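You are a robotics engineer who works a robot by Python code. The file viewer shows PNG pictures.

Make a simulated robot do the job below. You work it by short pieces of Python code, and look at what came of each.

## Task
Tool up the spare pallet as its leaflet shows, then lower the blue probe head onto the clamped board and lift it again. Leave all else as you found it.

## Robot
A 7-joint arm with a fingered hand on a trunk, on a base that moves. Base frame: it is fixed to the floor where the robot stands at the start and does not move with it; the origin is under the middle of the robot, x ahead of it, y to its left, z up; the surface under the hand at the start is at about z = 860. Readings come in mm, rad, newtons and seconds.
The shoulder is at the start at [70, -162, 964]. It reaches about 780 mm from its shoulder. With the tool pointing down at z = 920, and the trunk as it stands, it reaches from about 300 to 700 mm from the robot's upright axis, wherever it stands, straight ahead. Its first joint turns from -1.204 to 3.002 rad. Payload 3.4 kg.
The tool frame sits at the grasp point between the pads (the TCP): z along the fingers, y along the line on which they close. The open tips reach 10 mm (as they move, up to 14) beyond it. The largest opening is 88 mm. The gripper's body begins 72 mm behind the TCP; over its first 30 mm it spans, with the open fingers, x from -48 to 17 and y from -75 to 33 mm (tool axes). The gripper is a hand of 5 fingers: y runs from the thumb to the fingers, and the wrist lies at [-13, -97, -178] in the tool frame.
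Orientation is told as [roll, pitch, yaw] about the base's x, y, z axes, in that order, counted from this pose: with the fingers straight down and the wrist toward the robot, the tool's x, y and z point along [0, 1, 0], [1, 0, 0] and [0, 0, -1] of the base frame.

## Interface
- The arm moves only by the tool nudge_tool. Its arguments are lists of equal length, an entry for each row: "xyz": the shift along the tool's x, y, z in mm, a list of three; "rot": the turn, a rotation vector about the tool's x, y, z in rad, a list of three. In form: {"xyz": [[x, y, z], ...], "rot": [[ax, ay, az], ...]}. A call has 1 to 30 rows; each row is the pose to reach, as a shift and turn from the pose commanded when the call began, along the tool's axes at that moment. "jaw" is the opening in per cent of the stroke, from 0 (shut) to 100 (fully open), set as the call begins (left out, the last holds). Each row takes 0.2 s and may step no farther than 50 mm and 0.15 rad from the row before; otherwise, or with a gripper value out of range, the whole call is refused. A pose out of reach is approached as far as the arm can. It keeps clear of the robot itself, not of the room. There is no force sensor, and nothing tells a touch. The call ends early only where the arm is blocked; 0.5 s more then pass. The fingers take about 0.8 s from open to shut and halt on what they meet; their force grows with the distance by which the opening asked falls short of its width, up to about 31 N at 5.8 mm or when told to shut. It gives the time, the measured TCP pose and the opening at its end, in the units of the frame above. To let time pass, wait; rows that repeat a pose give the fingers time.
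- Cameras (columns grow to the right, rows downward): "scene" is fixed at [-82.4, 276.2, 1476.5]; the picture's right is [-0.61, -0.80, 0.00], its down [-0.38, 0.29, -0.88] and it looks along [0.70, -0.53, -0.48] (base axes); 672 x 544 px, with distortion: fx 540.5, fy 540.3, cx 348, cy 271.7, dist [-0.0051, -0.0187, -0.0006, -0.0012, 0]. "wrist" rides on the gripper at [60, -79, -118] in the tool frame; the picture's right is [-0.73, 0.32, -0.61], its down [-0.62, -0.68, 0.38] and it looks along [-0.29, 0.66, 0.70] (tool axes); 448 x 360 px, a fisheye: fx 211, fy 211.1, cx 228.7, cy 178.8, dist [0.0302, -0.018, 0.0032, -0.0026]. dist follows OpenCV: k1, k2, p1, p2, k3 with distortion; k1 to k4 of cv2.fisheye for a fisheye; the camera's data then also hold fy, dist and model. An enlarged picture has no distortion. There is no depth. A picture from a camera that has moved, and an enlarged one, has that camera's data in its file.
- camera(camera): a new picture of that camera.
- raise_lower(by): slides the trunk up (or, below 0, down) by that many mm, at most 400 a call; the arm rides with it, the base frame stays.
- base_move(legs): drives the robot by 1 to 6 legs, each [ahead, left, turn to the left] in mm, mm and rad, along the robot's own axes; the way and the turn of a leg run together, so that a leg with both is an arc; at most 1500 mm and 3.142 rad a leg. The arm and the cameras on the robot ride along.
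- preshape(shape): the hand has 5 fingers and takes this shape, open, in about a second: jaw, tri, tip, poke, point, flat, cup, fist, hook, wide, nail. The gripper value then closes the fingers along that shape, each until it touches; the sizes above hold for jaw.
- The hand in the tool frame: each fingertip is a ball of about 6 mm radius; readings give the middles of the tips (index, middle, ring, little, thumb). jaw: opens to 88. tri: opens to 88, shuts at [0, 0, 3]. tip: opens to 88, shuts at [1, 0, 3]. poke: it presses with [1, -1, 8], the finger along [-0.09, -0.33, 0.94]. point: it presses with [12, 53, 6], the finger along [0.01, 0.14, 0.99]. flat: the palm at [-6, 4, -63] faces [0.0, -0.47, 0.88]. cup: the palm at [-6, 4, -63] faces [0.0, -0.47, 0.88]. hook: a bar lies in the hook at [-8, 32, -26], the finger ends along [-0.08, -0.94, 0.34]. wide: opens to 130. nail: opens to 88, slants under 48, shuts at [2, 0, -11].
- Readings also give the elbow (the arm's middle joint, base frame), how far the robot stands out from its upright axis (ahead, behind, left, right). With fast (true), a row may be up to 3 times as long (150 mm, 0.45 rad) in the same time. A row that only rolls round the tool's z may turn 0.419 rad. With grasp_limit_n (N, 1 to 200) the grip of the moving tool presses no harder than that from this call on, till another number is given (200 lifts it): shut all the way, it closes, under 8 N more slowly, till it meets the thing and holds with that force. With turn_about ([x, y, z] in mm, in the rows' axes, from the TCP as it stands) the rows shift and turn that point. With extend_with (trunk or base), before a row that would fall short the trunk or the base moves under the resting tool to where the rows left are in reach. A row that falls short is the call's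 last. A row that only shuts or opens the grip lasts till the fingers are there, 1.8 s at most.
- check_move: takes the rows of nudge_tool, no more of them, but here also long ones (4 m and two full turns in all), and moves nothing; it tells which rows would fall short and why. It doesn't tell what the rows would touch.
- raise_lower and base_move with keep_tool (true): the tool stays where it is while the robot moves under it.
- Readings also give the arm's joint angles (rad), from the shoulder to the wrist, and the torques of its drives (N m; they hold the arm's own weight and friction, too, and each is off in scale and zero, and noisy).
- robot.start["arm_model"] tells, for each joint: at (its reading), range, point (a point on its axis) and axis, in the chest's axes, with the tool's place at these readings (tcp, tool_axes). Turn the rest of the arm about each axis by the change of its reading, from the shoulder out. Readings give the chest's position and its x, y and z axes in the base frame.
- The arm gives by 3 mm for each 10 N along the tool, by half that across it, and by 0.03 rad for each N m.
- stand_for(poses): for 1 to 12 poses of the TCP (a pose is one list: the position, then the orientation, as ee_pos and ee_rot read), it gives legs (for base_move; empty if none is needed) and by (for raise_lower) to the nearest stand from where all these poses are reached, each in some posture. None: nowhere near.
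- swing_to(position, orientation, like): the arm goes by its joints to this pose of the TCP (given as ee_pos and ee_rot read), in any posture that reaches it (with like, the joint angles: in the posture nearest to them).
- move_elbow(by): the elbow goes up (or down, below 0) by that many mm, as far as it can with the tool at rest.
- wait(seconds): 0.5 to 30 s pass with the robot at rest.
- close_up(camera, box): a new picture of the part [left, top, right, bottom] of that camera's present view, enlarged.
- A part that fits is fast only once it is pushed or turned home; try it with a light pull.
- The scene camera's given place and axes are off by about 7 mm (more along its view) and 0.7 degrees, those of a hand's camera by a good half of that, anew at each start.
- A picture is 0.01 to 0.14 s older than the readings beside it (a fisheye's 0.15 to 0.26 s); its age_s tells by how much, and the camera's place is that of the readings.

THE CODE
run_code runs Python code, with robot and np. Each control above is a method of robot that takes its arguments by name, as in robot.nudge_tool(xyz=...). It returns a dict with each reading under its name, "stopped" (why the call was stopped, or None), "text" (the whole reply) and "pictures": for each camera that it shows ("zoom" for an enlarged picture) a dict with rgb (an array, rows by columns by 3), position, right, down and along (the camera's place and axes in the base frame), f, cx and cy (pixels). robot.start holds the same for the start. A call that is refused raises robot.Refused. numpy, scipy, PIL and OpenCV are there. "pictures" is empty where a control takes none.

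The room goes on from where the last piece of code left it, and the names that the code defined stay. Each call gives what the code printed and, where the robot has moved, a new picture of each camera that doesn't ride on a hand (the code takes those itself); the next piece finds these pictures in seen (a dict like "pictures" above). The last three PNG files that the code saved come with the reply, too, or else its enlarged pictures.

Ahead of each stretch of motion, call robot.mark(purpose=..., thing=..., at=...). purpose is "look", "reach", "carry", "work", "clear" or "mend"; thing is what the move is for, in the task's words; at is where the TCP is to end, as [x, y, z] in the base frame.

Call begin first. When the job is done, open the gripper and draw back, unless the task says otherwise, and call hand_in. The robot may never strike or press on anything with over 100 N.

Request:
begin()

```text
The code runs in /workdir/runs/start0.
t: 0.0
ee_pos: [522.4, -165.5, 1114.6]
ee_rot: [0.002, 0.0, 0.001]
width: 87.5
shape: jaw
fingertips: [[5.5, 48.5, 2.5], [-9.2, 50.7, 2.9], [-22.9, 50.0, 1.0], [-36.7, 47.9, -15.4], [-0.4, -50.6, 0.9]]
joint angles: [2.566, 0.59, -2.016, 1.335, 1.911, -1.41, 0.653]
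joint torques: [9.16, -3.12, 3.88, -4.09, -0.33, 0.49, 0.01]
elbow: [227.4, -313.4, 1183.0]
trunk travel left (down, up): [-450.0, 490.0]
robot x, y, heading: [0.1, -0.8, 0.0]
stands out: [587.0, 261.0, 261.0, 389.0]
chest position: [0.8, -2.4, 963.4]
chest axes: [[1.0, 0.0, -0.0006], [0.0, 1.0, 0.0016], [0.0006, -0.0016, 1.0]]
at 0 s; pictures: scene
```

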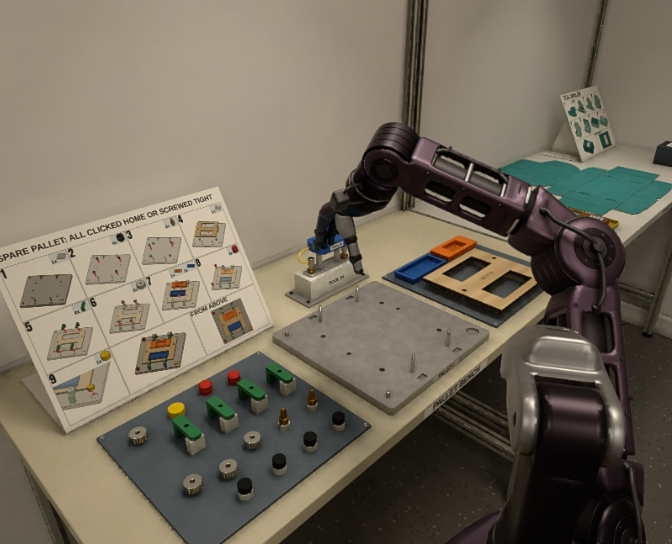

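```python
from PIL import Image
import os
def save(p,name):
    Image.fromarray(p['rgb']).save(name)
r=robot.close_up(camera='scene',box=[0,180,280,440]); print(r['text']); save(r['pictures']['zoom'],'a.png')
print(r['pictures']['zoom']['rgb'].shape)
r=robot.close_up(camera='scene',box=[90,340,380,544]); save(r['pictures']['zoom'],'b.png')
r=robot.close_up(camera='scene',box=[260,220,560,430]); save(r['pictures']['zoom'],'c.png')
print(robot.start.keys()); print(robot.start['arm_model'])
```

```text
2.08 times; it has an f, cx and cy of its own
(544, 672, 3)
dict_keys(['stopped', 'text', 't', 'ee_pos', 'ee_rot', 'width', 'shape', 'fingertips', 'joint angles', 'joint torques', 'elbow', 'trunk travel left (down, up)', 'robot x, y, heading', 'stands out', 'chest position', 'chest axes', 'pictures', 'arm_model'])
{'at': [2.56546, 0.58992, -2.01498, 1.33448, 1.91148, -1.41023, 0.65293], 'range': [[-1.15192, 2.96706], [-0.40143, 2.56563], [-2.56563, 2.56563], [0.03491, 2.51327], [-2.86234, 2.86234], [-1.41372, 1.41372], [-3.00197, 3.00197]], 'point': [[69.4, -93.5, 0.2], [69.4, -160.1, 0.3], [111.3, -211.6, 65.0], [227.2, -310.2, 221.3], [295.8, -280.5, 268.2], [424.0, -174.1, 329.3], [457.2, -174.1, 285.5]], 'axis': [[0.0, -1.0, 0.0016], [0.8389, -0.0009, -0.5442], [0.4522, -0.5552, 0.698], [-0.6274, 0.3582, 0.6914], [0.7222, 0.5997, 0.3446], [0.4841, -0.7941, 0.3674], [0.6032, -0.0013, -0.7976]], 'slides': [False, False, False, False, False, False, False], 'tcp': [521.2, -161.7, 151.7], 'tool_axes': [[0.0006, 1.0, -0.0012], [1.0, -0.0006, 0.0017], [0.0017, -0.0012, -1.0]]}
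at 0 s; pictures: a.png, b.png, c.png
```

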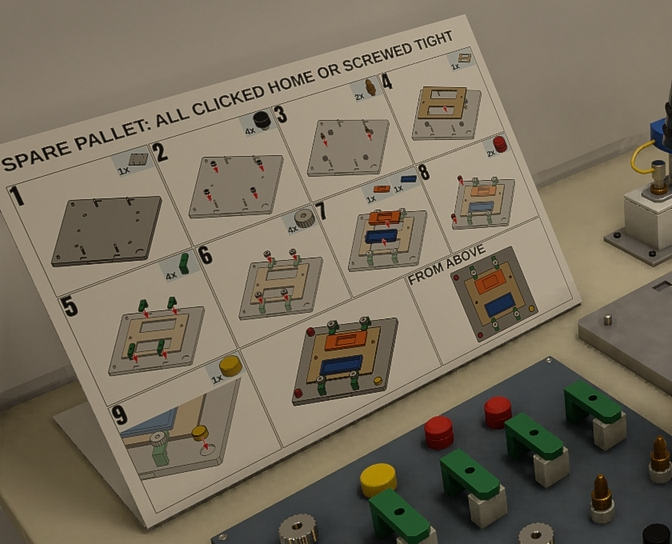

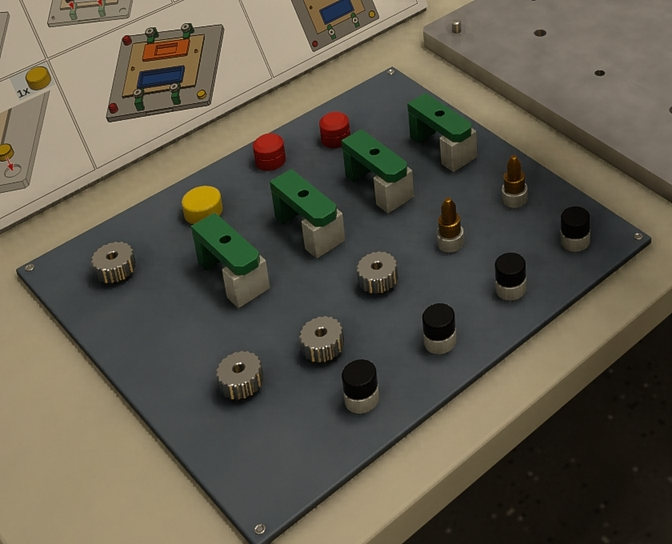

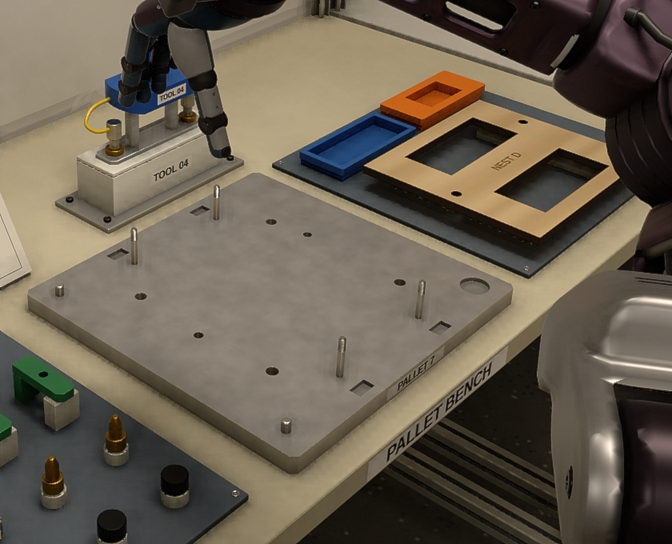

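```python
def zoom(box,name=None,cam='scene'):
    r=robot.close_up(camera=cam,box=box); p=r['pictures']['zoom']
    if name: save(p,name)
    return p
z1=zoom([10,235,130,325],'a.png')
z2=zoom([120,195,240,285],'b.png')
z3=zoom([35,290,155,380],'c.png')
```

```text
at 0 s; pictures: a.png, b.png, c.png
```

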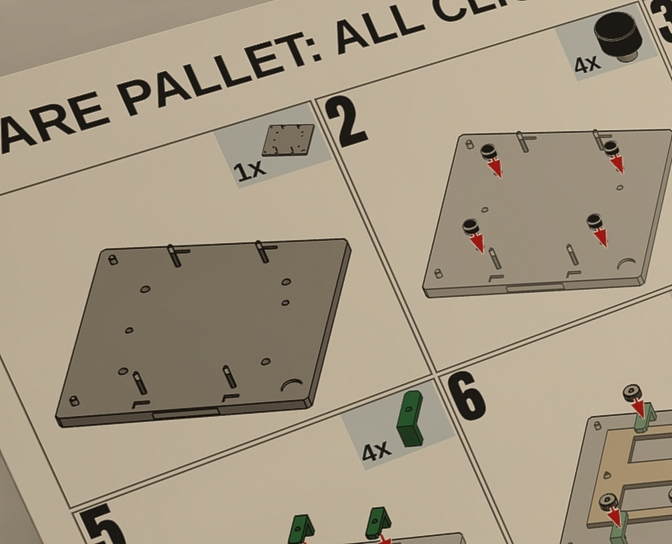

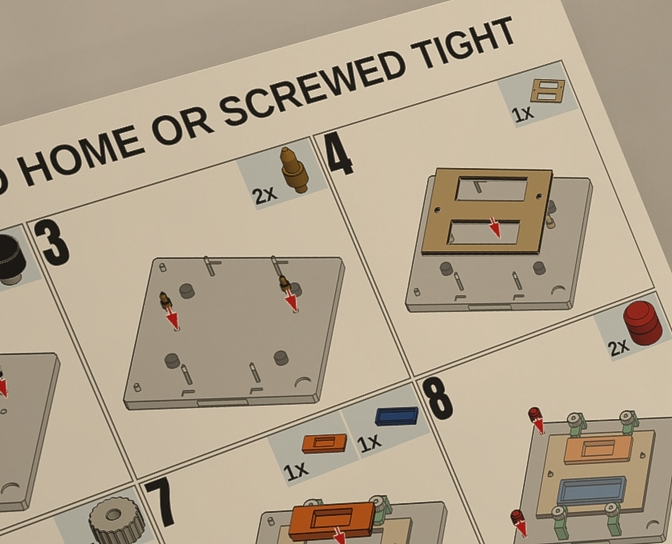

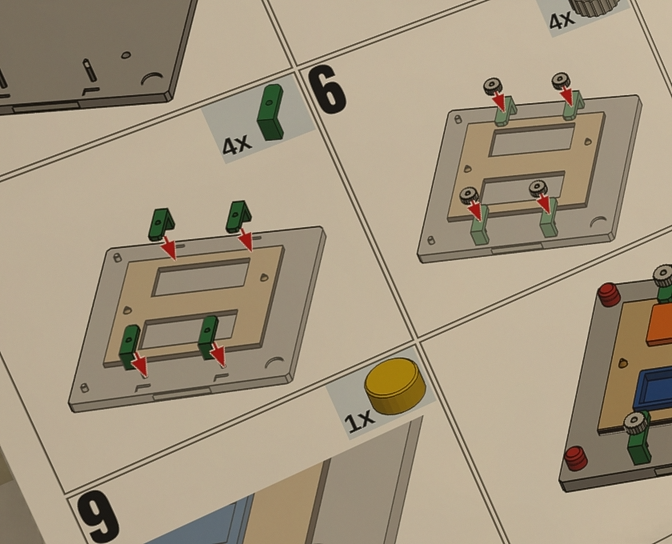

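```python
z1=zoom([140,235,260,325],'a.png')
z2=zoom([120,295,265,385],'b.png')
z3=zoom([40,340,152,430],'c.png')
```

```text
at 0 s; pictures: a.png, b.png, c.png
```

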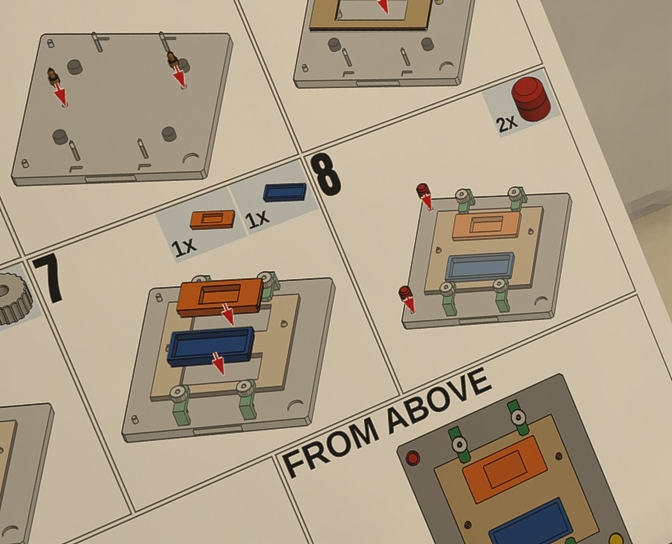

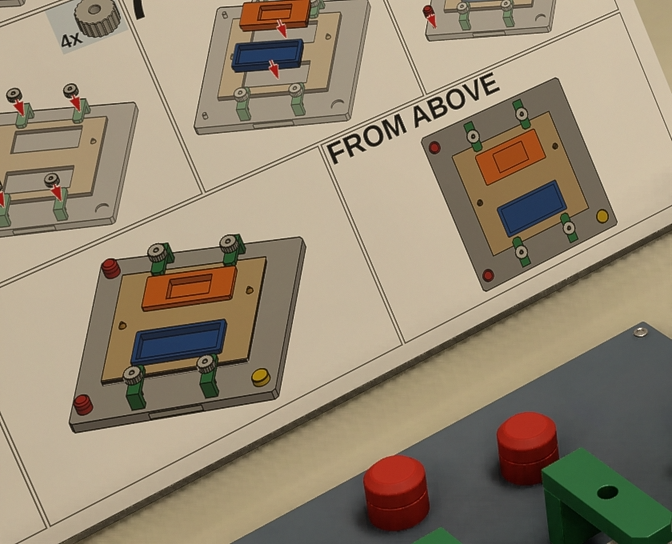

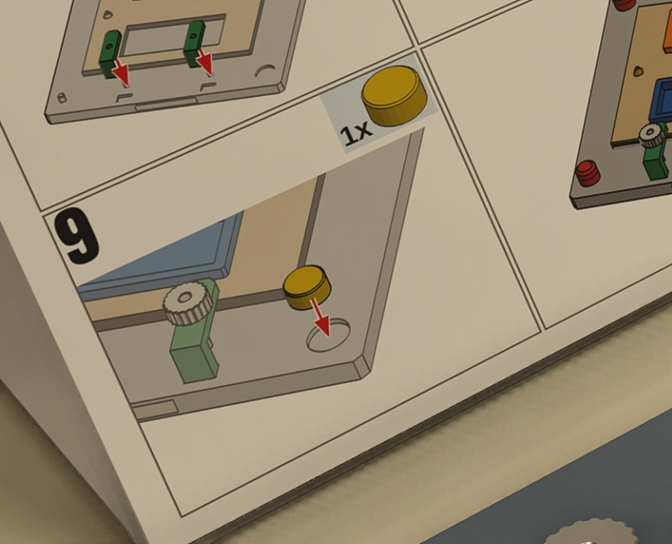

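```python
z1=zoom([275,220,387,310],'a.png')
z2=zoom([385,225,497,315],'b.png')
z3=zoom([430,240,542,330],'c.png')
print({k:v for k,v in z1.items() if k!='rgb'})
print({k:v for k,v in robot.start['pictures']['scene'].items() if k!='rgb'})
```

```text
{'position': array([ -82.4,  276.2, 1476.5]), 'right': array([-0.6062, -0.7953,  0.    ]), 'down': array([-0.3834,  0.2922, -0.8761]), 'along': array([ 0.6968, -0.5311, -0.4821]), 'f': 3243.1, 'cx': 438.0, 'cy': 312.1, 'age_s': 0.081}
{'position': array([ -82.4,  276.2, 1476.5]), 'right': array([-0.6062, -0.7953,  0.    ]), 'down': array([-0.3834,  0.2922, -0.8761]), 'along': array([ 0.6968, -0.5311, -0.4821]), 'f': 540.5, 'cx': 348.0, 'cy': 271.7, 'fy': 540.3, 'dist': array([-0.0051, -0.0187, -0.0006, -0.0012,  0.    ]), 'model': 'radial', 'age_s': 0.081}
at 0 s; pictures: a.png, b.png, c.png
```

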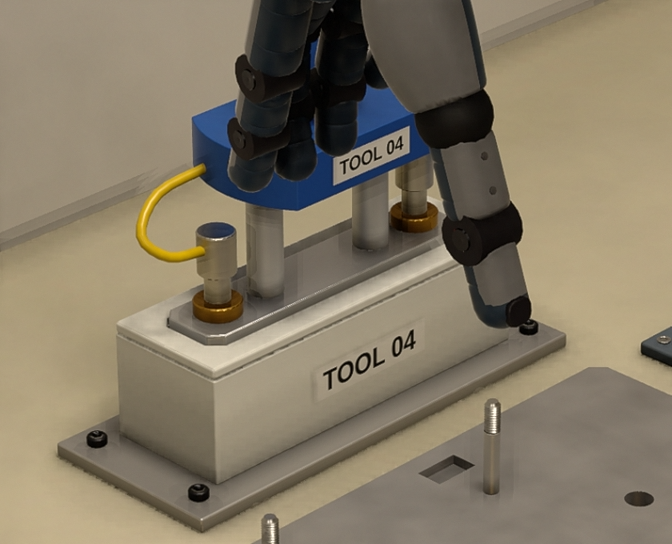

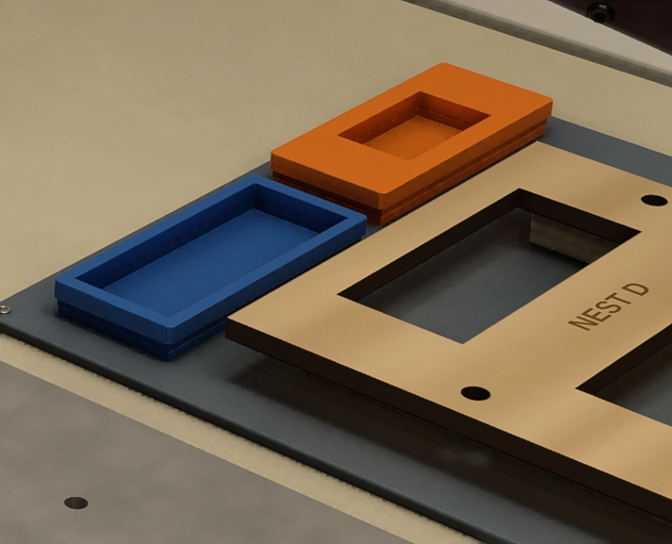

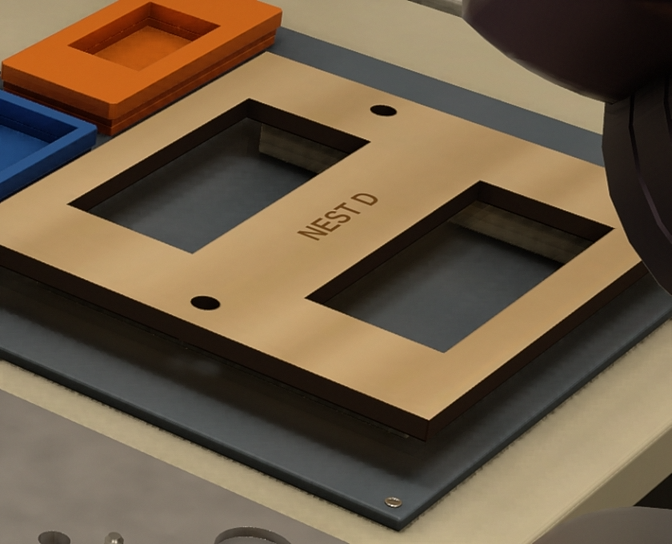

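```python
r=robot.camera(camera='wrist'); w0=r['pictures']['wrist']; print(r['text'])
print({k:v for k,v in w0.items() if k!='rgb'})
Image.fromarray(w0['rgb']).resize((1344,1080),Image.LANCZOS).save('a.png')
z2=zoom([250,355,362,445],'b.png')
z3=zoom([155,385,267,475],'c.png')
```

```text
taken
{'position': array([ 443.7, -107. , 1232.3]), 'right': array([ 0.3232, -0.7263,  0.6066]), 'down': array([-0.681 , -0.6236, -0.384 ]), 'along': array([ 0.6571, -0.289 , -0.6962]), 'f': 211.0, 'cx': 228.7, 'cy': 178.8, 'fy': 211.1, 'dist': array([ 0.0302, -0.018 ,  0.0032, -0.0026]), 'model': 'fisheye', 'age_s': 0.21}
at 0 s; pictures: a.png, b.png, c.png
```

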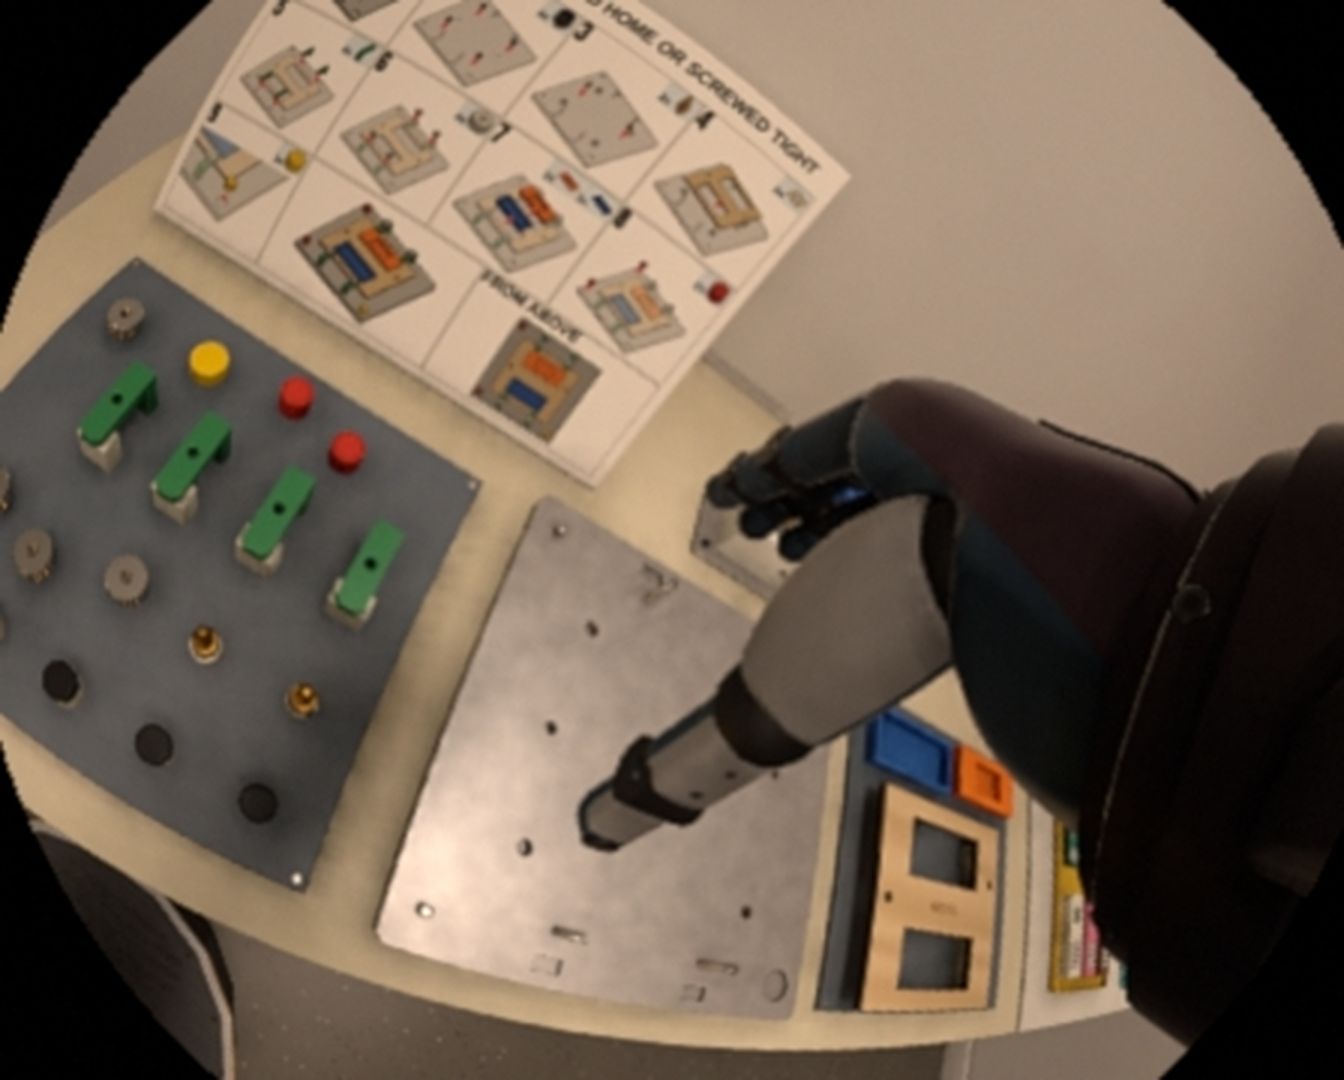

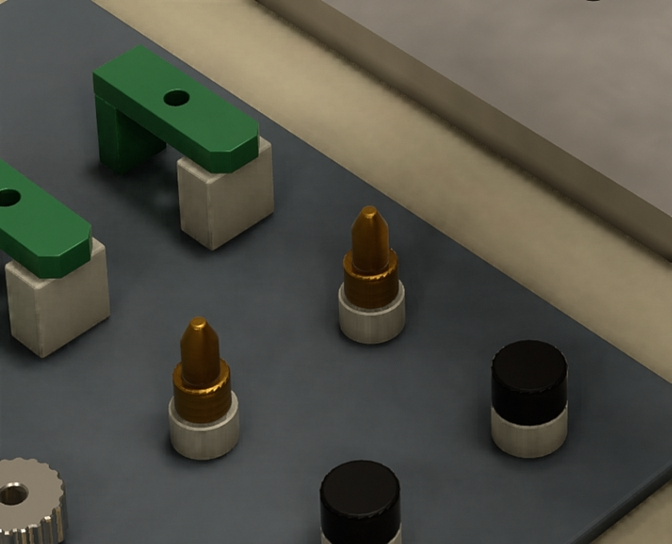

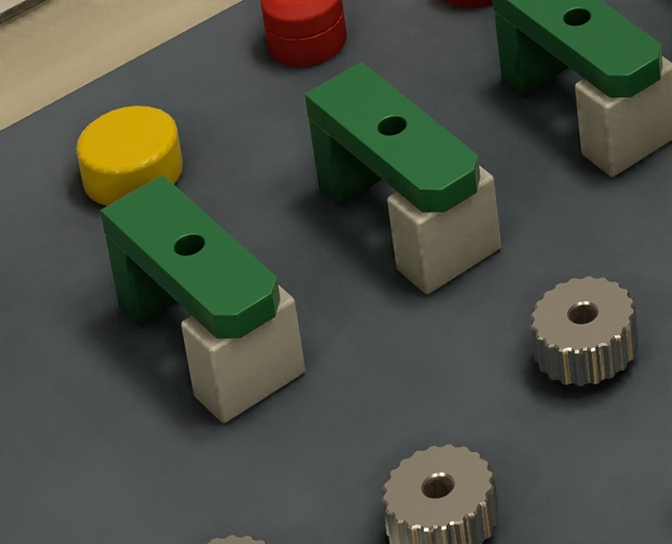

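```python
import cv2, pickle
from scipy.spatial.transform import Rotation as Rot
from scipy.optimize import least_squares
np.set_printoptions(precision=2,suppress=True,linewidth=160)
def camR(p):
    M=np.array([p['right'],p['down'],p['along']],float).T
    U,S,Vt=np.linalg.svd(M); return U@Vt
def pix2cam(p,uv):
    uv=np.atleast_2d(np.array(uv,float))
    K=np.array([[p['f'],0,p['cx']],[0,p.get('fy',p['f']),p['cy']],[0,0,1]])
    m=p.get('model')
    if m=='fisheye': n=cv2.fisheye.undistortPoints(uv[None],K,np.array(p['dist'],float))[0]
    elif m=='radial': n=cv2.undistortPoints(uv[:,None],K,np.array(p['dist'],float))[:,0]
    else: n=(uv-[p['cx'],p['cy']])/p['f']
    d=np.c_[n,np.ones(len(n))]
    return d/np.linalg.norm(d,axis=1,keepdims=True)
def cam2pix(p,X):
    X=np.atleast_2d(X); m=p.get('model'); fy=p.get('fy',p['f'])
    if m=='fisheye':
        r=np.hypot(X[:,0],X[:,1])+1e-12; th=np.arctan2(r,X[:,2]); k=p['dist']
        td=th*(1+k[0]*th**2+k[1]*th**4+k[2]*th**6+k[3]*th**8)
        x=X[:,0]/r*td; y=X[:,1]/r*td
    else:
        x=X[:,0]/X[:,2]; y=X[:,1]/X[:,2]
        if m=='radial':
            k1,k2,p1,p2,k3=p['dist']; r2=x*x+y*y; c=1+k1*r2+k2*r2*r2+k3*r2**3
            x,y=x*c+2*p1*x*y+p2*(r2+2*x*x), y*c+p1*(r2+2*y*y)+2*p2*x*y
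    return np.c_[x*p['f']+p['cx'],y*fy+p['cy']]
def ray(p,uv): return np.array(p['position'],float),(camR(p)@pix2cam(p,uv).T).T
def proj(p,X): return cam2pix(p,(np.atleast_2d(X)-p['position'])@camR(p))
def onz(p,uv,z):
    o,d=ray(p,uv); return np.squeeze(o+d*((z-o[2])/d[:,2])[:,None])
def tri(*obs):
    A=np.zeros((3,3));b=np.zeros(3);rs=[]
    for p,uv in obs:
        o,d=ray(p,uv);d=d[0];M=np.eye(3)-np.outer(d,d);A+=M;b+=M@o;rs.append((o,M))
    X=np.linalg.solve(A,b); return X,[round(float(np.linalg.norm(M@(X-o))),2) for o,M in rs]
s0=robot.start['pictures']['scene']
pa=zoom([265,280,377,370],'a.png')
pb=zoom([345,335,457,425],'b.png')
pc=zoom([385,285,497,375],'c.png')
```

```text
at 0 s; pictures: a.png, b.png, c.png
```

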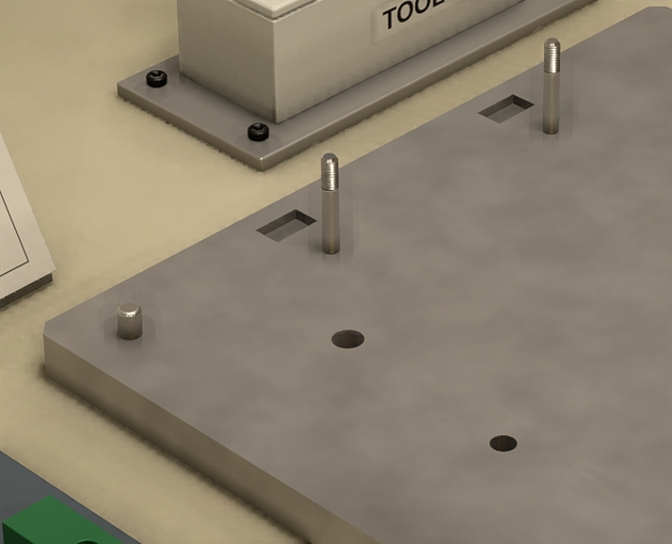

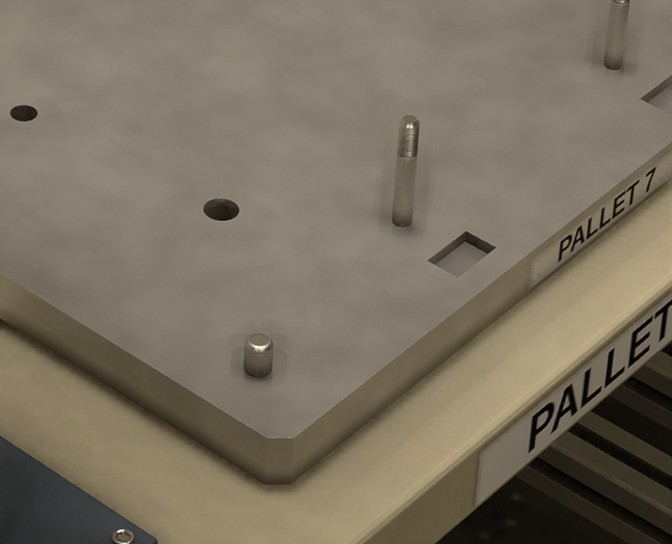

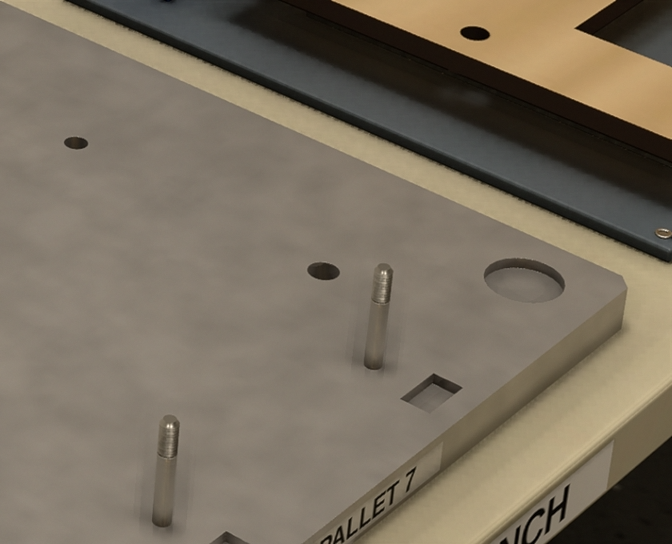

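```python
wa=zoom([120,240,280,350],'a.png','wrist')
wb=zoom([0,180,140,310],'b.png','wrist')
wc=zoom([265,225,365,345],'c.png','wrist')
print({k:v for k,v in wa.items() if k!='rgb'}, wa['rgb'].shape)
```

```text
{'position': array([ 443.7, -107. , 1232.3]), 'right': array([ 0.32, -0.73,  0.61]), 'down': array([-0.68, -0.62, -0.38]), 'along': array([ 0.66, -0.29, -0.7 ]), 'f': 420.9, 'cx': 314.2, 'cy': -86.6, 'age_s': 0.21} (448, 448, 3)
at 0 s; pictures: a.png, b.png, c.png
```

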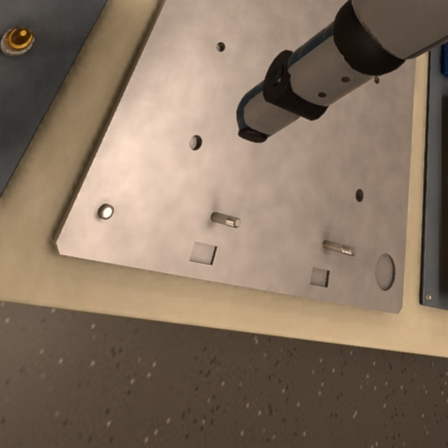

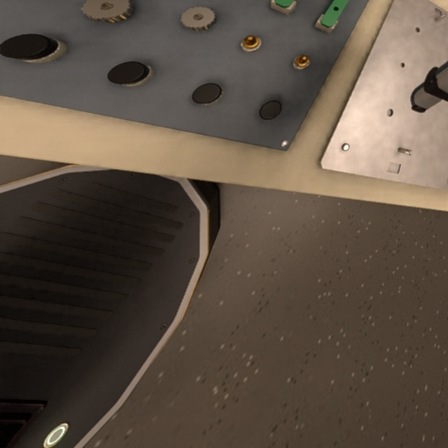

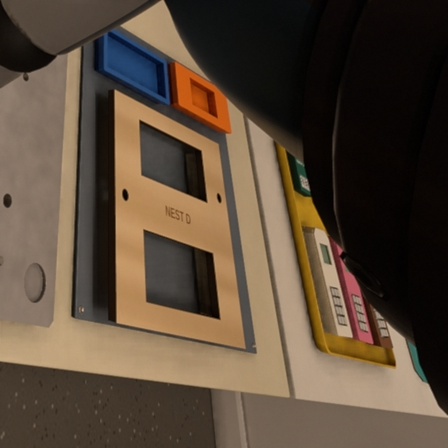

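```python
print(tri((pa,(503,443)),(wa,(221,47))))
print(tri((pb,(221,209.5)),(wa,(195.5,142.5))))
print(tri((pc,(323.5,271)),(wa,(359.5,195.5))))
print(tri((pc,(524,280)),(wa,(385,272))))
print('peg top',tri((pb,(258.5,340)),(wa,(106,212))))
print('stud top',tri((pb,(409.5,117)),(wa,(238,223))),tri((pc,(384,266)),(wa,(353,252))))
print('mat screw',tri((pb,(123,537)),(wb,(284,143.5))),tri((pc,(664,233)),(wc,(81,310))))
print('button',tri((z2,(529.5,366)),(wb,(270,110))),tri((z2,(360,487)),(wb,(206,93))))
print('pin',tri((z2,(370,210)),(wb,(303,61))),tri((z2,(198,321)),(wb,(250,42))))
print('board',tri((pc,(475,33.5)),(wc,(125,195))))
```

```text
(array([ 606.49, -250.93,  812.38]), [0.17, 0.17])
(array([ 519.53, -266.51,  820.87]), [2.59, 2.59])
(array([ 554.8 , -463.09,  815.87]), [9.27, 9.27])
(array([ 502.34, -508.64,  824.52]), [10.98, 10.98])
peg top (array([ 449.18, -219.63,  841.23]), [2.29, 2.29])
stud top (array([ 478.55, -309.17,  864.87]), [5.5, 5.5]) (array([ 498.69, -427.79,  864.18]), [8.99, 8.99])
mat screw (array([ 424.78, -148.06,  825.12]), [1.01, 1.01]) (array([ 501.38, -585.04,  816.  ]), [12.71, 12.71])
button (array([ 448.23, -107.58,  849.57]), [0.74, 0.74]) (array([436.38, -43.24, 854.76]), [2.09, 2.09])
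pin (array([511.02, -98.36, 865.66]), [0.95, 0.95]) (array([498.86, -34.98, 869.55]), [1.16, 1.16])
board (array([ 617.12, -608.12,  839.31]), [13.75, 13.75])
at 0 s; pictures: none, as the robot has not moved
```

```python
for p in (wa,wb,wc,pa,pb,pc,z2): print({k:(v if np.isscalar(v) else np.round(v,4).tolist()) for k,v in p.items() if k!='rgb'})
print(ray(w0,(248.3,303.7))[1],ray(wa,(359.5,195.5))[1])
o,d=ray(wa,(359.5,195.5)); print(proj(w0,o+400*d))
o,d=ray(wa,(221,47)); print(proj(w0,o+400*d)*3+1)
o,d=ray(wc,(125,195)); print(proj(w0,o+400*d)*3+1)
o,d=ray(pc,(323.5,271)); print(proj(s0,o+900*d))
print(onz(pc,(323.5,271),860),onz(wa,(359.5,195.5),860))
print(onz(pa,(503,443),860),onz(wa,(221,47),860))
print(onz(pb,(221,209.5),860),onz(wa,(195.5,142.5),860))
```

```text
{'position': [443.7, -107.0, 1232.3], 'right': [0.3232, -0.7263, 0.6066], 'down': [-0.681, -0.6236, -0.384], 'along': [0.6571, -0.289, -0.6962], 'f': 420.9, 'cx': 314.2, 'cy': -86.6, 'age_s': 0.21}
{'position': [443.7, -107.0, 1232.3], 'right': [0.3232, -0.7263, 0.6066], 'down': [-0.681, -0.6236, -0.384], 'along': [0.6571, -0.289, -0.6962], 'f': 209.5, 'cx': 449.1, 'cy': -1.5, 'age_s': 0.21}
{'position': [443.7, -107.0, 1232.3], 'right': [0.3232, -0.7263, 0.6066], 'down': [-0.681, -0.6236, -0.384], 'along': [0.6571, -0.289, -0.6962], 'f': 450.6, 'cx': -41.1, 'cy': -101.2, 'age_s': 0.21}
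{'position': [-82.4, 276.2, 1476.5], 'right': [-0.6062, -0.7953, 0.0], 'down': [-0.3834, 0.2922, -0.8761], 'along': [0.6968, -0.5311, -0.4821], 'f': 3243.1, 'cx': 497.6, 'cy': -48.4, 'age_s': 0.081}
{'position': [-82.4, 276.2, 1476.5], 'right': [-0.6062, -0.7953, 0.0], 'down': [-0.3834, 0.2922, -0.8761], 'along': [0.6968, -0.5311, -0.4821], 'f': 3233.4, 'cx': 18.1, 'cy': -377.1, 'age_s': 0.081}
{'position': [-82.4, 276.2, 1476.5], 'right': [-0.6062, -0.7953, 0.0], 'down': [-0.3834, 0.2922, -0.8761], 'along': [0.6968, -0.5311, -0.4821], 'f': 3235.8, 'cx': -221.9, 'cy': -77.9, 'age_s': 0.081}
{'position': [-82.4, 276.2, 1476.5], 'right': [-0.6062, -0.7953, 0.0], 'down': [-0.3834, 0.2922, -0.8761], 'along': [0.6968, -0.5311, -0.4821], 'f': 3240.6, 'cx': 587.6, 'cy': -498.6, 'age_s': 0.081}
[[ 0.2  -0.65 -0.74]] [[ 0.19 -0.65 -0.73]]
[[248.82 304.17]]
[[552.86 729.93]]
[[888.98 897.57]]
[[439.01 329.9 ]]
[ 509.21 -401.35  860.  ] [ 542.41 -436.09  860.  ]
[ 557.02 -213.27  860.  ] [ 588.12 -234.48  860.  ]
[ 484.25 -231.59  860.  ] [ 511.27 -253.53  860.  ]
at 0 s; pictures: none, as the robot has not moved
```

```python
R0=np.array([[0,1,0],[1,0,0],[0,0,-1]],float)  # columns: tool x,y,z in base
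def toolR(rpy): return Rot.from_euler('xyz',rpy).as_matrix()@R0
st=robot.start
Rt=toolR(st['ee_rot']); tips=np.array(st['ee_pos'])+np.array(st['fingertips'])@Rt.T
print(tips)
print(proj(z1,tips)); 
wd=zoom([180,140,300,300],None,'wrist')
print(proj(wd,tips))
def draw(p,pts,name,sc=1,r=3,col=(0,255,0)):
    im=cv2.resize(p['rgb'],None,fx=sc,fy=sc,interpolation=cv2.INTER_CUBIC) if sc!=1 else p['rgb'].copy()
    im=np.ascontiguousarray(im)
    for u,v in proj(p,pts):
        cv2.circle(im,(int(round(((u+.5)*sc-.5)*16)),int(round(((v+.5)*sc-.5)*16))),int(r*16),col,1,cv2.LINE_AA,4)
    Image.fromarray(im).save(name)
draw(z1,tips,'a.png',1,6*3243/880); draw(wd,tips,'b.png',2,8)
```

```text
[[ 570.89 -159.95 1112.11]
 [ 573.11 -174.64 1111.68]
 [ 572.42 -188.35 1113.55]
 [ 570.34 -202.18 1129.93]
 [ 471.8  -165.95 1113.7 ]]
[[253.19  91.43]
 [293.69  76.12]
 [336.45  57.83]
 [381.64  -7.87]
 [501.94 214.96]]
[[208.69  78.75]
 [238.8  101.01]
 [267.88 123.63]
 [326.86 135.52]
 [101.36 378.38]]
at 0 s; pictures: a.png, b.png
```

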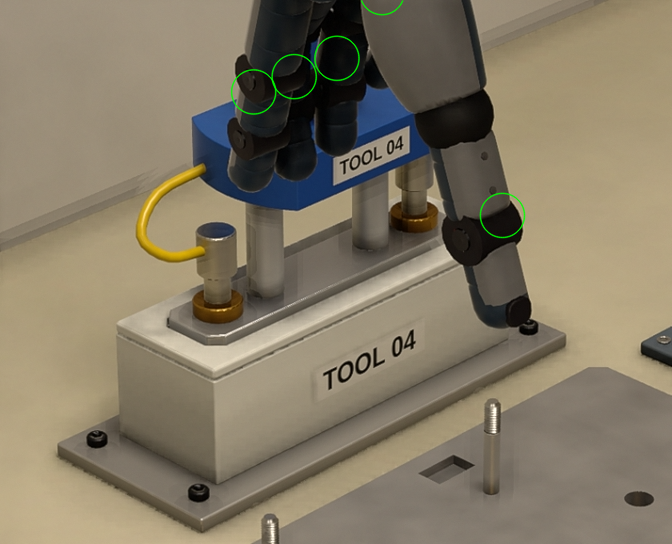

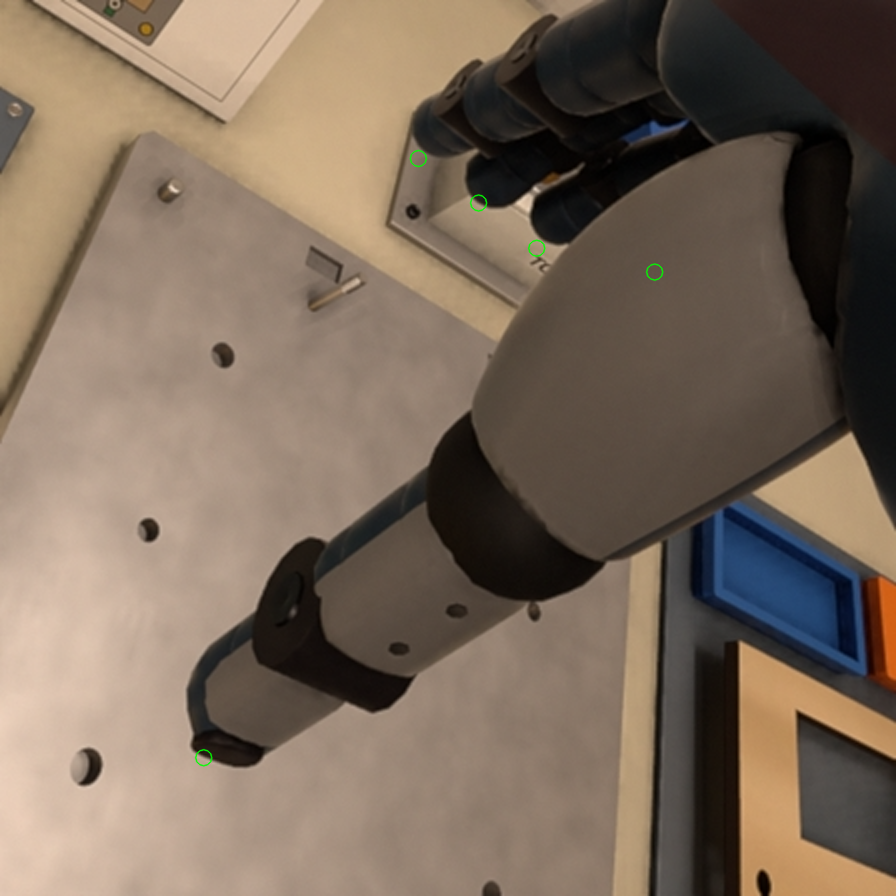

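```python
# corrected cameras
CAL={'scene':np.zeros(6),'wrist':np.zeros(6)}   # shift (cam axes, mm), rotvec (cam axes)
def kind(p): return 'scene' if np.linalg.norm(np.array(p['position'])-s0['position'])<1 else 'wrist'
def cc(p,cal=None):
    cal=CAL if cal is None else cal
    c=cal[kind(p)]; R=camR(p); q=dict(p)
    q['position']=np.array(p['position'],float)+R@c[:3]; R2=R@Rot.from_rotvec(c[3:]).as_matrix()
    q['right'],q['down'],q['along']=R2.T; return q
OBS=[]  # (pic, uv, name, sigma_px)
FIX={}  # name -> (xyz, sigma)
def add(p,uv,name,s=1.0): OBS.append(({k:v for k,v in p.items() if k!='rgb'},np.array(uv,float),name,s))
pd=zoom([335,265,447,355],None)
add(pa,(347.5,338.5),'hFL');add(pa,(503,443),'pL');add(pb,(23.5,113),'pL');add(pb,(221,209.5),'hNL');add(pc,(76,143),'pR');add(pc,(323.5,271),'hNR');add(pc,(524,280),'tag',2)
add(wa,(221,47),'pL',.7);add(wa,(195.5,142.5),'hNL',.7);add(wa,(359.5,195.5),'hNR',.7);add(wa,(385,272),'tag',1)
def w2(u,v): return ((u+.5)/2-.5,(v+.5)/2-.5)
add(wd,w2(222.5,355),'hFL',.7);add(wd,w2(148,529.5),'pL',.7);add(wd,w2(86,766),'hNL',.7);add(wd,w2(534,610),'pR',1)
add(pb,(258.5,340),'pegN',2);add(wa,(106,212),'pegN',1);add(pa,(129,308),'pegF',2);add(wd,w2(175,186),'pegF',1)
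add(pb,(123,537),'m1');add(wb,(284,143.5),'m1',.7);add(pc,(664,233),'m2');add(wc,(81,310),'m2',.7)
add(z2,(529.5,366),'b1',1.5);add(wb,(270,110),'b1',.7);add(z2,(360,487),'b2',1.5);add(wb,(206,93),'b2',.7)
add(pc,(475,33.5),'bdL');add(wc,(125,195),'bdL',.7)
add(z2,(176,97),'c1');add(w0,(370/3-.33,563/3-.33),'c1',.5)
add(z3,(391.5,125.5),'c3');add(w0,(192.5/3-.33,452/3-.33),'c3',.5)
add(z3,(189,244),'c4');add(w0,(117.5/3-.33,398.5/3-.33),'c4',.5)
for i,(u,w) in {0:((250,172),w2(438,130)),1:((295,161),w2(492,182)),2:((337,135),w2(556,220)),4:((495,303),w2(217,722))}.items():
    add(z1,u,f't0_{i}',4);add(wd,w,f't0_{i}',5);FIX[f't0_{i}']=(tips[i],0.7)
PLANE=[['hFL','pL','hNL','pR','hNR','tag','hFR'],['m1','m2'],['b1','b2','b3','b4'],['c1','c2','c3','c4'],['pegN','pegF']]
PTS={}
def BA(verbose=True):
    global CAL
    names=sorted({o[2] for o in OBS}); idx={n:i for i,n in enumerate(names)}
    X0=[]
    for n in names:
        if n in PTS: X0.append(PTS[n])
        elif n in FIX: X0.append(FIX[n][0])
        else:
            o=[o for o in OBS if o[2]==n][0]; X0.append(onz(cc(o[0]),o[1],860))
    D=np.array([pix2cam(o[0],o[1])[0] for o in OBS]); Rs=np.array([camR(o[0]) for o in OBS]); Ps=np.array([o[0]['position'] for o in OBS],float)
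    ks=np.array([kind(o[0])=='wrist' for o in OBS]).astype(int); ii=np.array([idx[o[2]] for o in OBS]); sg=np.array([o[3]/o[0]['f'] for o in OBS])
    E1=np.cross(D,[0,1,0]);E1/=np.linalg.norm(E1,axis=1,keepdims=True);E2=np.cross(D,E1)
    def res(x,raw=False):
        c=x[:12].reshape(2,6); X=x[12:].reshape(-1,3)
        Rc=Rot.from_rotvec(c[:,3:]).as_matrix()
        v=np.einsum('nji,nj->ni',Rs,X[ii]-Ps)-c[ks,:3]; v=np.einsum('nji,nj->ni',Rc[ks],v); L=np.linalg.norm(v,axis=1)
        e=np.c_[(v*E1).sum(1),(v*E2).sum(1)]
        if raw: return e
        r=[(e/(L*sg)[:,None]).ravel(),c[0,:3]/8,c[0,3:]/.015,c[1,:3]/4,c[1,3:]/.008]
        for n,(P,s) in FIX.items():
            if n in idx: r.append((X[idx[n]]-P)/s)
        for g in PLANE:
            z=np.array([X[idx[n],2] for n in g if n in idx])
            if len(z)>1: r.append((z-z.mean())/.1)
        return np.concatenate(r)
    s=least_squares(res,np.r_[CAL['scene'],CAL['wrist'],np.ravel(X0)],loss='soft_l1',x_scale='jac')
    CAL={'scene':s.x[:6],'wrist':s.x[6:12]}
    for n in names: PTS[n]=s.x[12+3*idx[n]:15+3*idx[n]]
    if verbose:
        cov=np.linalg.pinv(s.jac.T@s.jac); sd=np.sqrt(np.diag(cov))
        for k in CAL: print(k,CAL[k][:3],np.degrees(CAL[k][3:]))
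        e=res(s.x,True)
        for n in names: print(n,PTS[n],'sd',sd[12+3*idx[n]:15+3*idx[n]],'res',[round(float(np.linalg.norm(e[j])),1) for j in range(len(OBS)) if OBS[j][2]==n])
BA()
save(pd,'a.png')
```

```text
scene [ 2.33 -7.4   0.56] [ 0.98 -0.12 -0.59]
wrist [-1.92  3.77  0.41] [-0.35 -0.11 -0.12]
b1 [ 443.   -108.69  883.64] sd [2.34 1.8  3.62] res [0.0, 0.1]
b2 [433.27 -49.01 883.64] sd [2.39 1.77 3.62] res [0.0, 0.1]
bdL [ 591.97 -562.13  889.51] sd [4.12 6.02 4.02] res [0.0, 0.0]
c1 [583.22 -84.73 894.25] sd [2.92 1.63 3.5 ] res [0.1, 0.9]
c3 [562.79  35.18 894.24] sd [2.99 1.91 3.5 ] res [0.0, 0.2]
c4 [552.9   94.94 894.24] sd [3.12 2.33 3.5 ] res [0.0, 0.5]
hFL [ 653.32 -224.23  870.71] sd [3.6  2.28 3.67] res [0.1, 0.3]
hNL [ 503.44 -249.94  870.71] sd [2.42 2.35 3.67] res [0.0, 0.1, 0.2]
hNR [ 533.05 -425.69  870.71] sd [3.02 4.11 3.67] res [0.1, 0.3]
m1 [ 421.04 -146.75  860.85] sd [2.38 1.9  3.9 ] res [0.0, 0.3]
m2 [ 489.18 -550.17  860.85] sd [3.52 5.57 3.9 ] res [0.0, 0.2]
pL [ 577.4  -231.12  870.71] sd [2.9  2.21 3.67] res [0.0, 0.0, 0.5, 0.2]
pR [ 643.91 -412.72  870.71] sd [3.82 4.05 3.67] res [0.1, 0.7]
pegF [ 696.67 -167.64  881.7 ] sd [4.2  2.1  3.66] res [0.3, 0.5]
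pegN [ 442.04 -211.22  881.7 ] sd [2.26 2.24 3.66] res [0.2, 0.5]
t0_0 [ 571.05 -159.89 1112.21] sd [0.69 0.64 0.64] res [0.6, 1.2]
t0_1 [ 572.91 -174.76 1111.43] sd [0.7  0.64 0.69] res [0.7, 0.9]
t0_2 [ 572.53 -188.51 1113.92] sd [0.67 0.65 0.75] res [0.8, 0.9]
t0_4 [ 471.79 -165.67 1113.54] sd [0.66 0.7  0.66] res [0.9, 0.6]
tag [ 489.22 -476.2   870.71] sd [3.07 4.73 3.67] res [0.0, 0.1]
at 0 s; pictures: a.png
```

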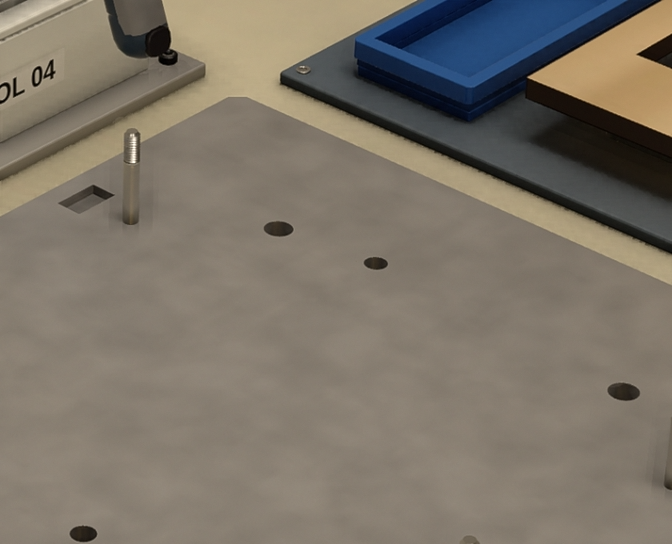

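```python
add(pd,(278.5,228.5),'hFR');add(pd,(375.5,263),'pR');add(pd,(623.5,391.5),'hNR');add(pd,(83.5,534),'pL');add(pd,(304,69.5),'m3')
PLANE[1].append('m3')
BA(False)
def tiles(x0,y0,x1,y1):
    T=[]
    for v in range(y0,y1,80):
        for u in range(x0,x1,100):
            u_=min(u,672-112);v_=min(v,544-90)
            T.append(zoom([u_,v_,u_+112,v_+90]))
    return T
T0=tiles(90,220,580,544)
def ortho(T,c,ang,w,h,z,s=3):
    # top view: up = bench far direction, right = bench right
    ex=np.array([np.cos(ang),np.sin(ang),0]);ey=np.array([-np.sin(ang),np.cos(ang),0])
    U,V=np.meshgrid((np.arange(int(w*s))-w*s/2)/s,(np.arange(int(h*s))-h*s/2)/s)
    P=np.array([c[0],c[1],z])-U[...,None]*ey-V[...,None]*ex
    out=np.zeros(U.shape+(3,),np.uint8);best=np.zeros(U.shape)
    for p in T:
        uv=proj(cc(p),P.reshape(-1,3)).reshape(U.shape+(2,)).astype(np.float32)
        H,W=p['rgb'].shape[:2]
        m=np.minimum(np.minimum(uv[...,0],W-1-uv[...,0]),np.minimum(uv[...,1],H-1-uv[...,1]))
        k=m>best
        if k.any():
            im=cv2.remap(p['rgb'],uv[...,0],uv[...,1],cv2.INTER_CUBIC); out[k]=im[k];best[k]=m[k]
    return out
def grid(im,s,step=20):
    im=im.copy();H,W=im.shape[:2]
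    for k in range(-20,21):
        u=int(round(W/2+k*step*s));v=int(round(H/2+k*step*s))
        if 0<=u<W: cv2.line(im,(u,0),(u,8),(255,255,255));cv2.putText(im,str(-k*step),(u-12,20),0,.35,(255,255,0))
        if 0<=v<H: cv2.line(im,(0,v),(8,v),(255,255,255));cv2.putText(im,str(-k*step),(10,v+4),0,.35,(255,255,0))
    return im
d=PTS['hFL']-PTS['hNL'];d2=PTS['hFR']-PTS['hNR']; print(np.degrees(np.arctan2(d[1],d[0])),np.degrees(np.arctan2(d2[1],d2[0])),np.linalg.norm(d),np.linalg.norm(d2),np.linalg.norm(PTS['hNL']-PTS['hNR']),np.linalg.norm(PTS['hFL']-PTS['hFR']))
ANG=np.arctan2(d[1]+d2[1],d[0]+d2[0]); C=(PTS['hFL']+PTS['hNL']+PTS['hFR']+PTS['hNR'])/4; print(C)
Image.fromarray(grid(ortho(T0,C,ANG,340,340,C[2]),3)).save('a.png')
Image.fromarray(grid(ortho(T0,(640,-640),ANG,300,340,PTS['bdL'][2]),3)).save('b.png')
Image.fromarray(grid(ortho(T0,(530,0),ANG,340,300,PTS['m1'][2]),3)).save('c.png')
```

```text
9.72487702263378 9.716460299137275 152.10451237788723 152.01272132643342 178.12374963826326 178.14635903647604
[ 593.23 -324.93  870.64]
at 0 s; pictures: a.png, b.png, c.png
```

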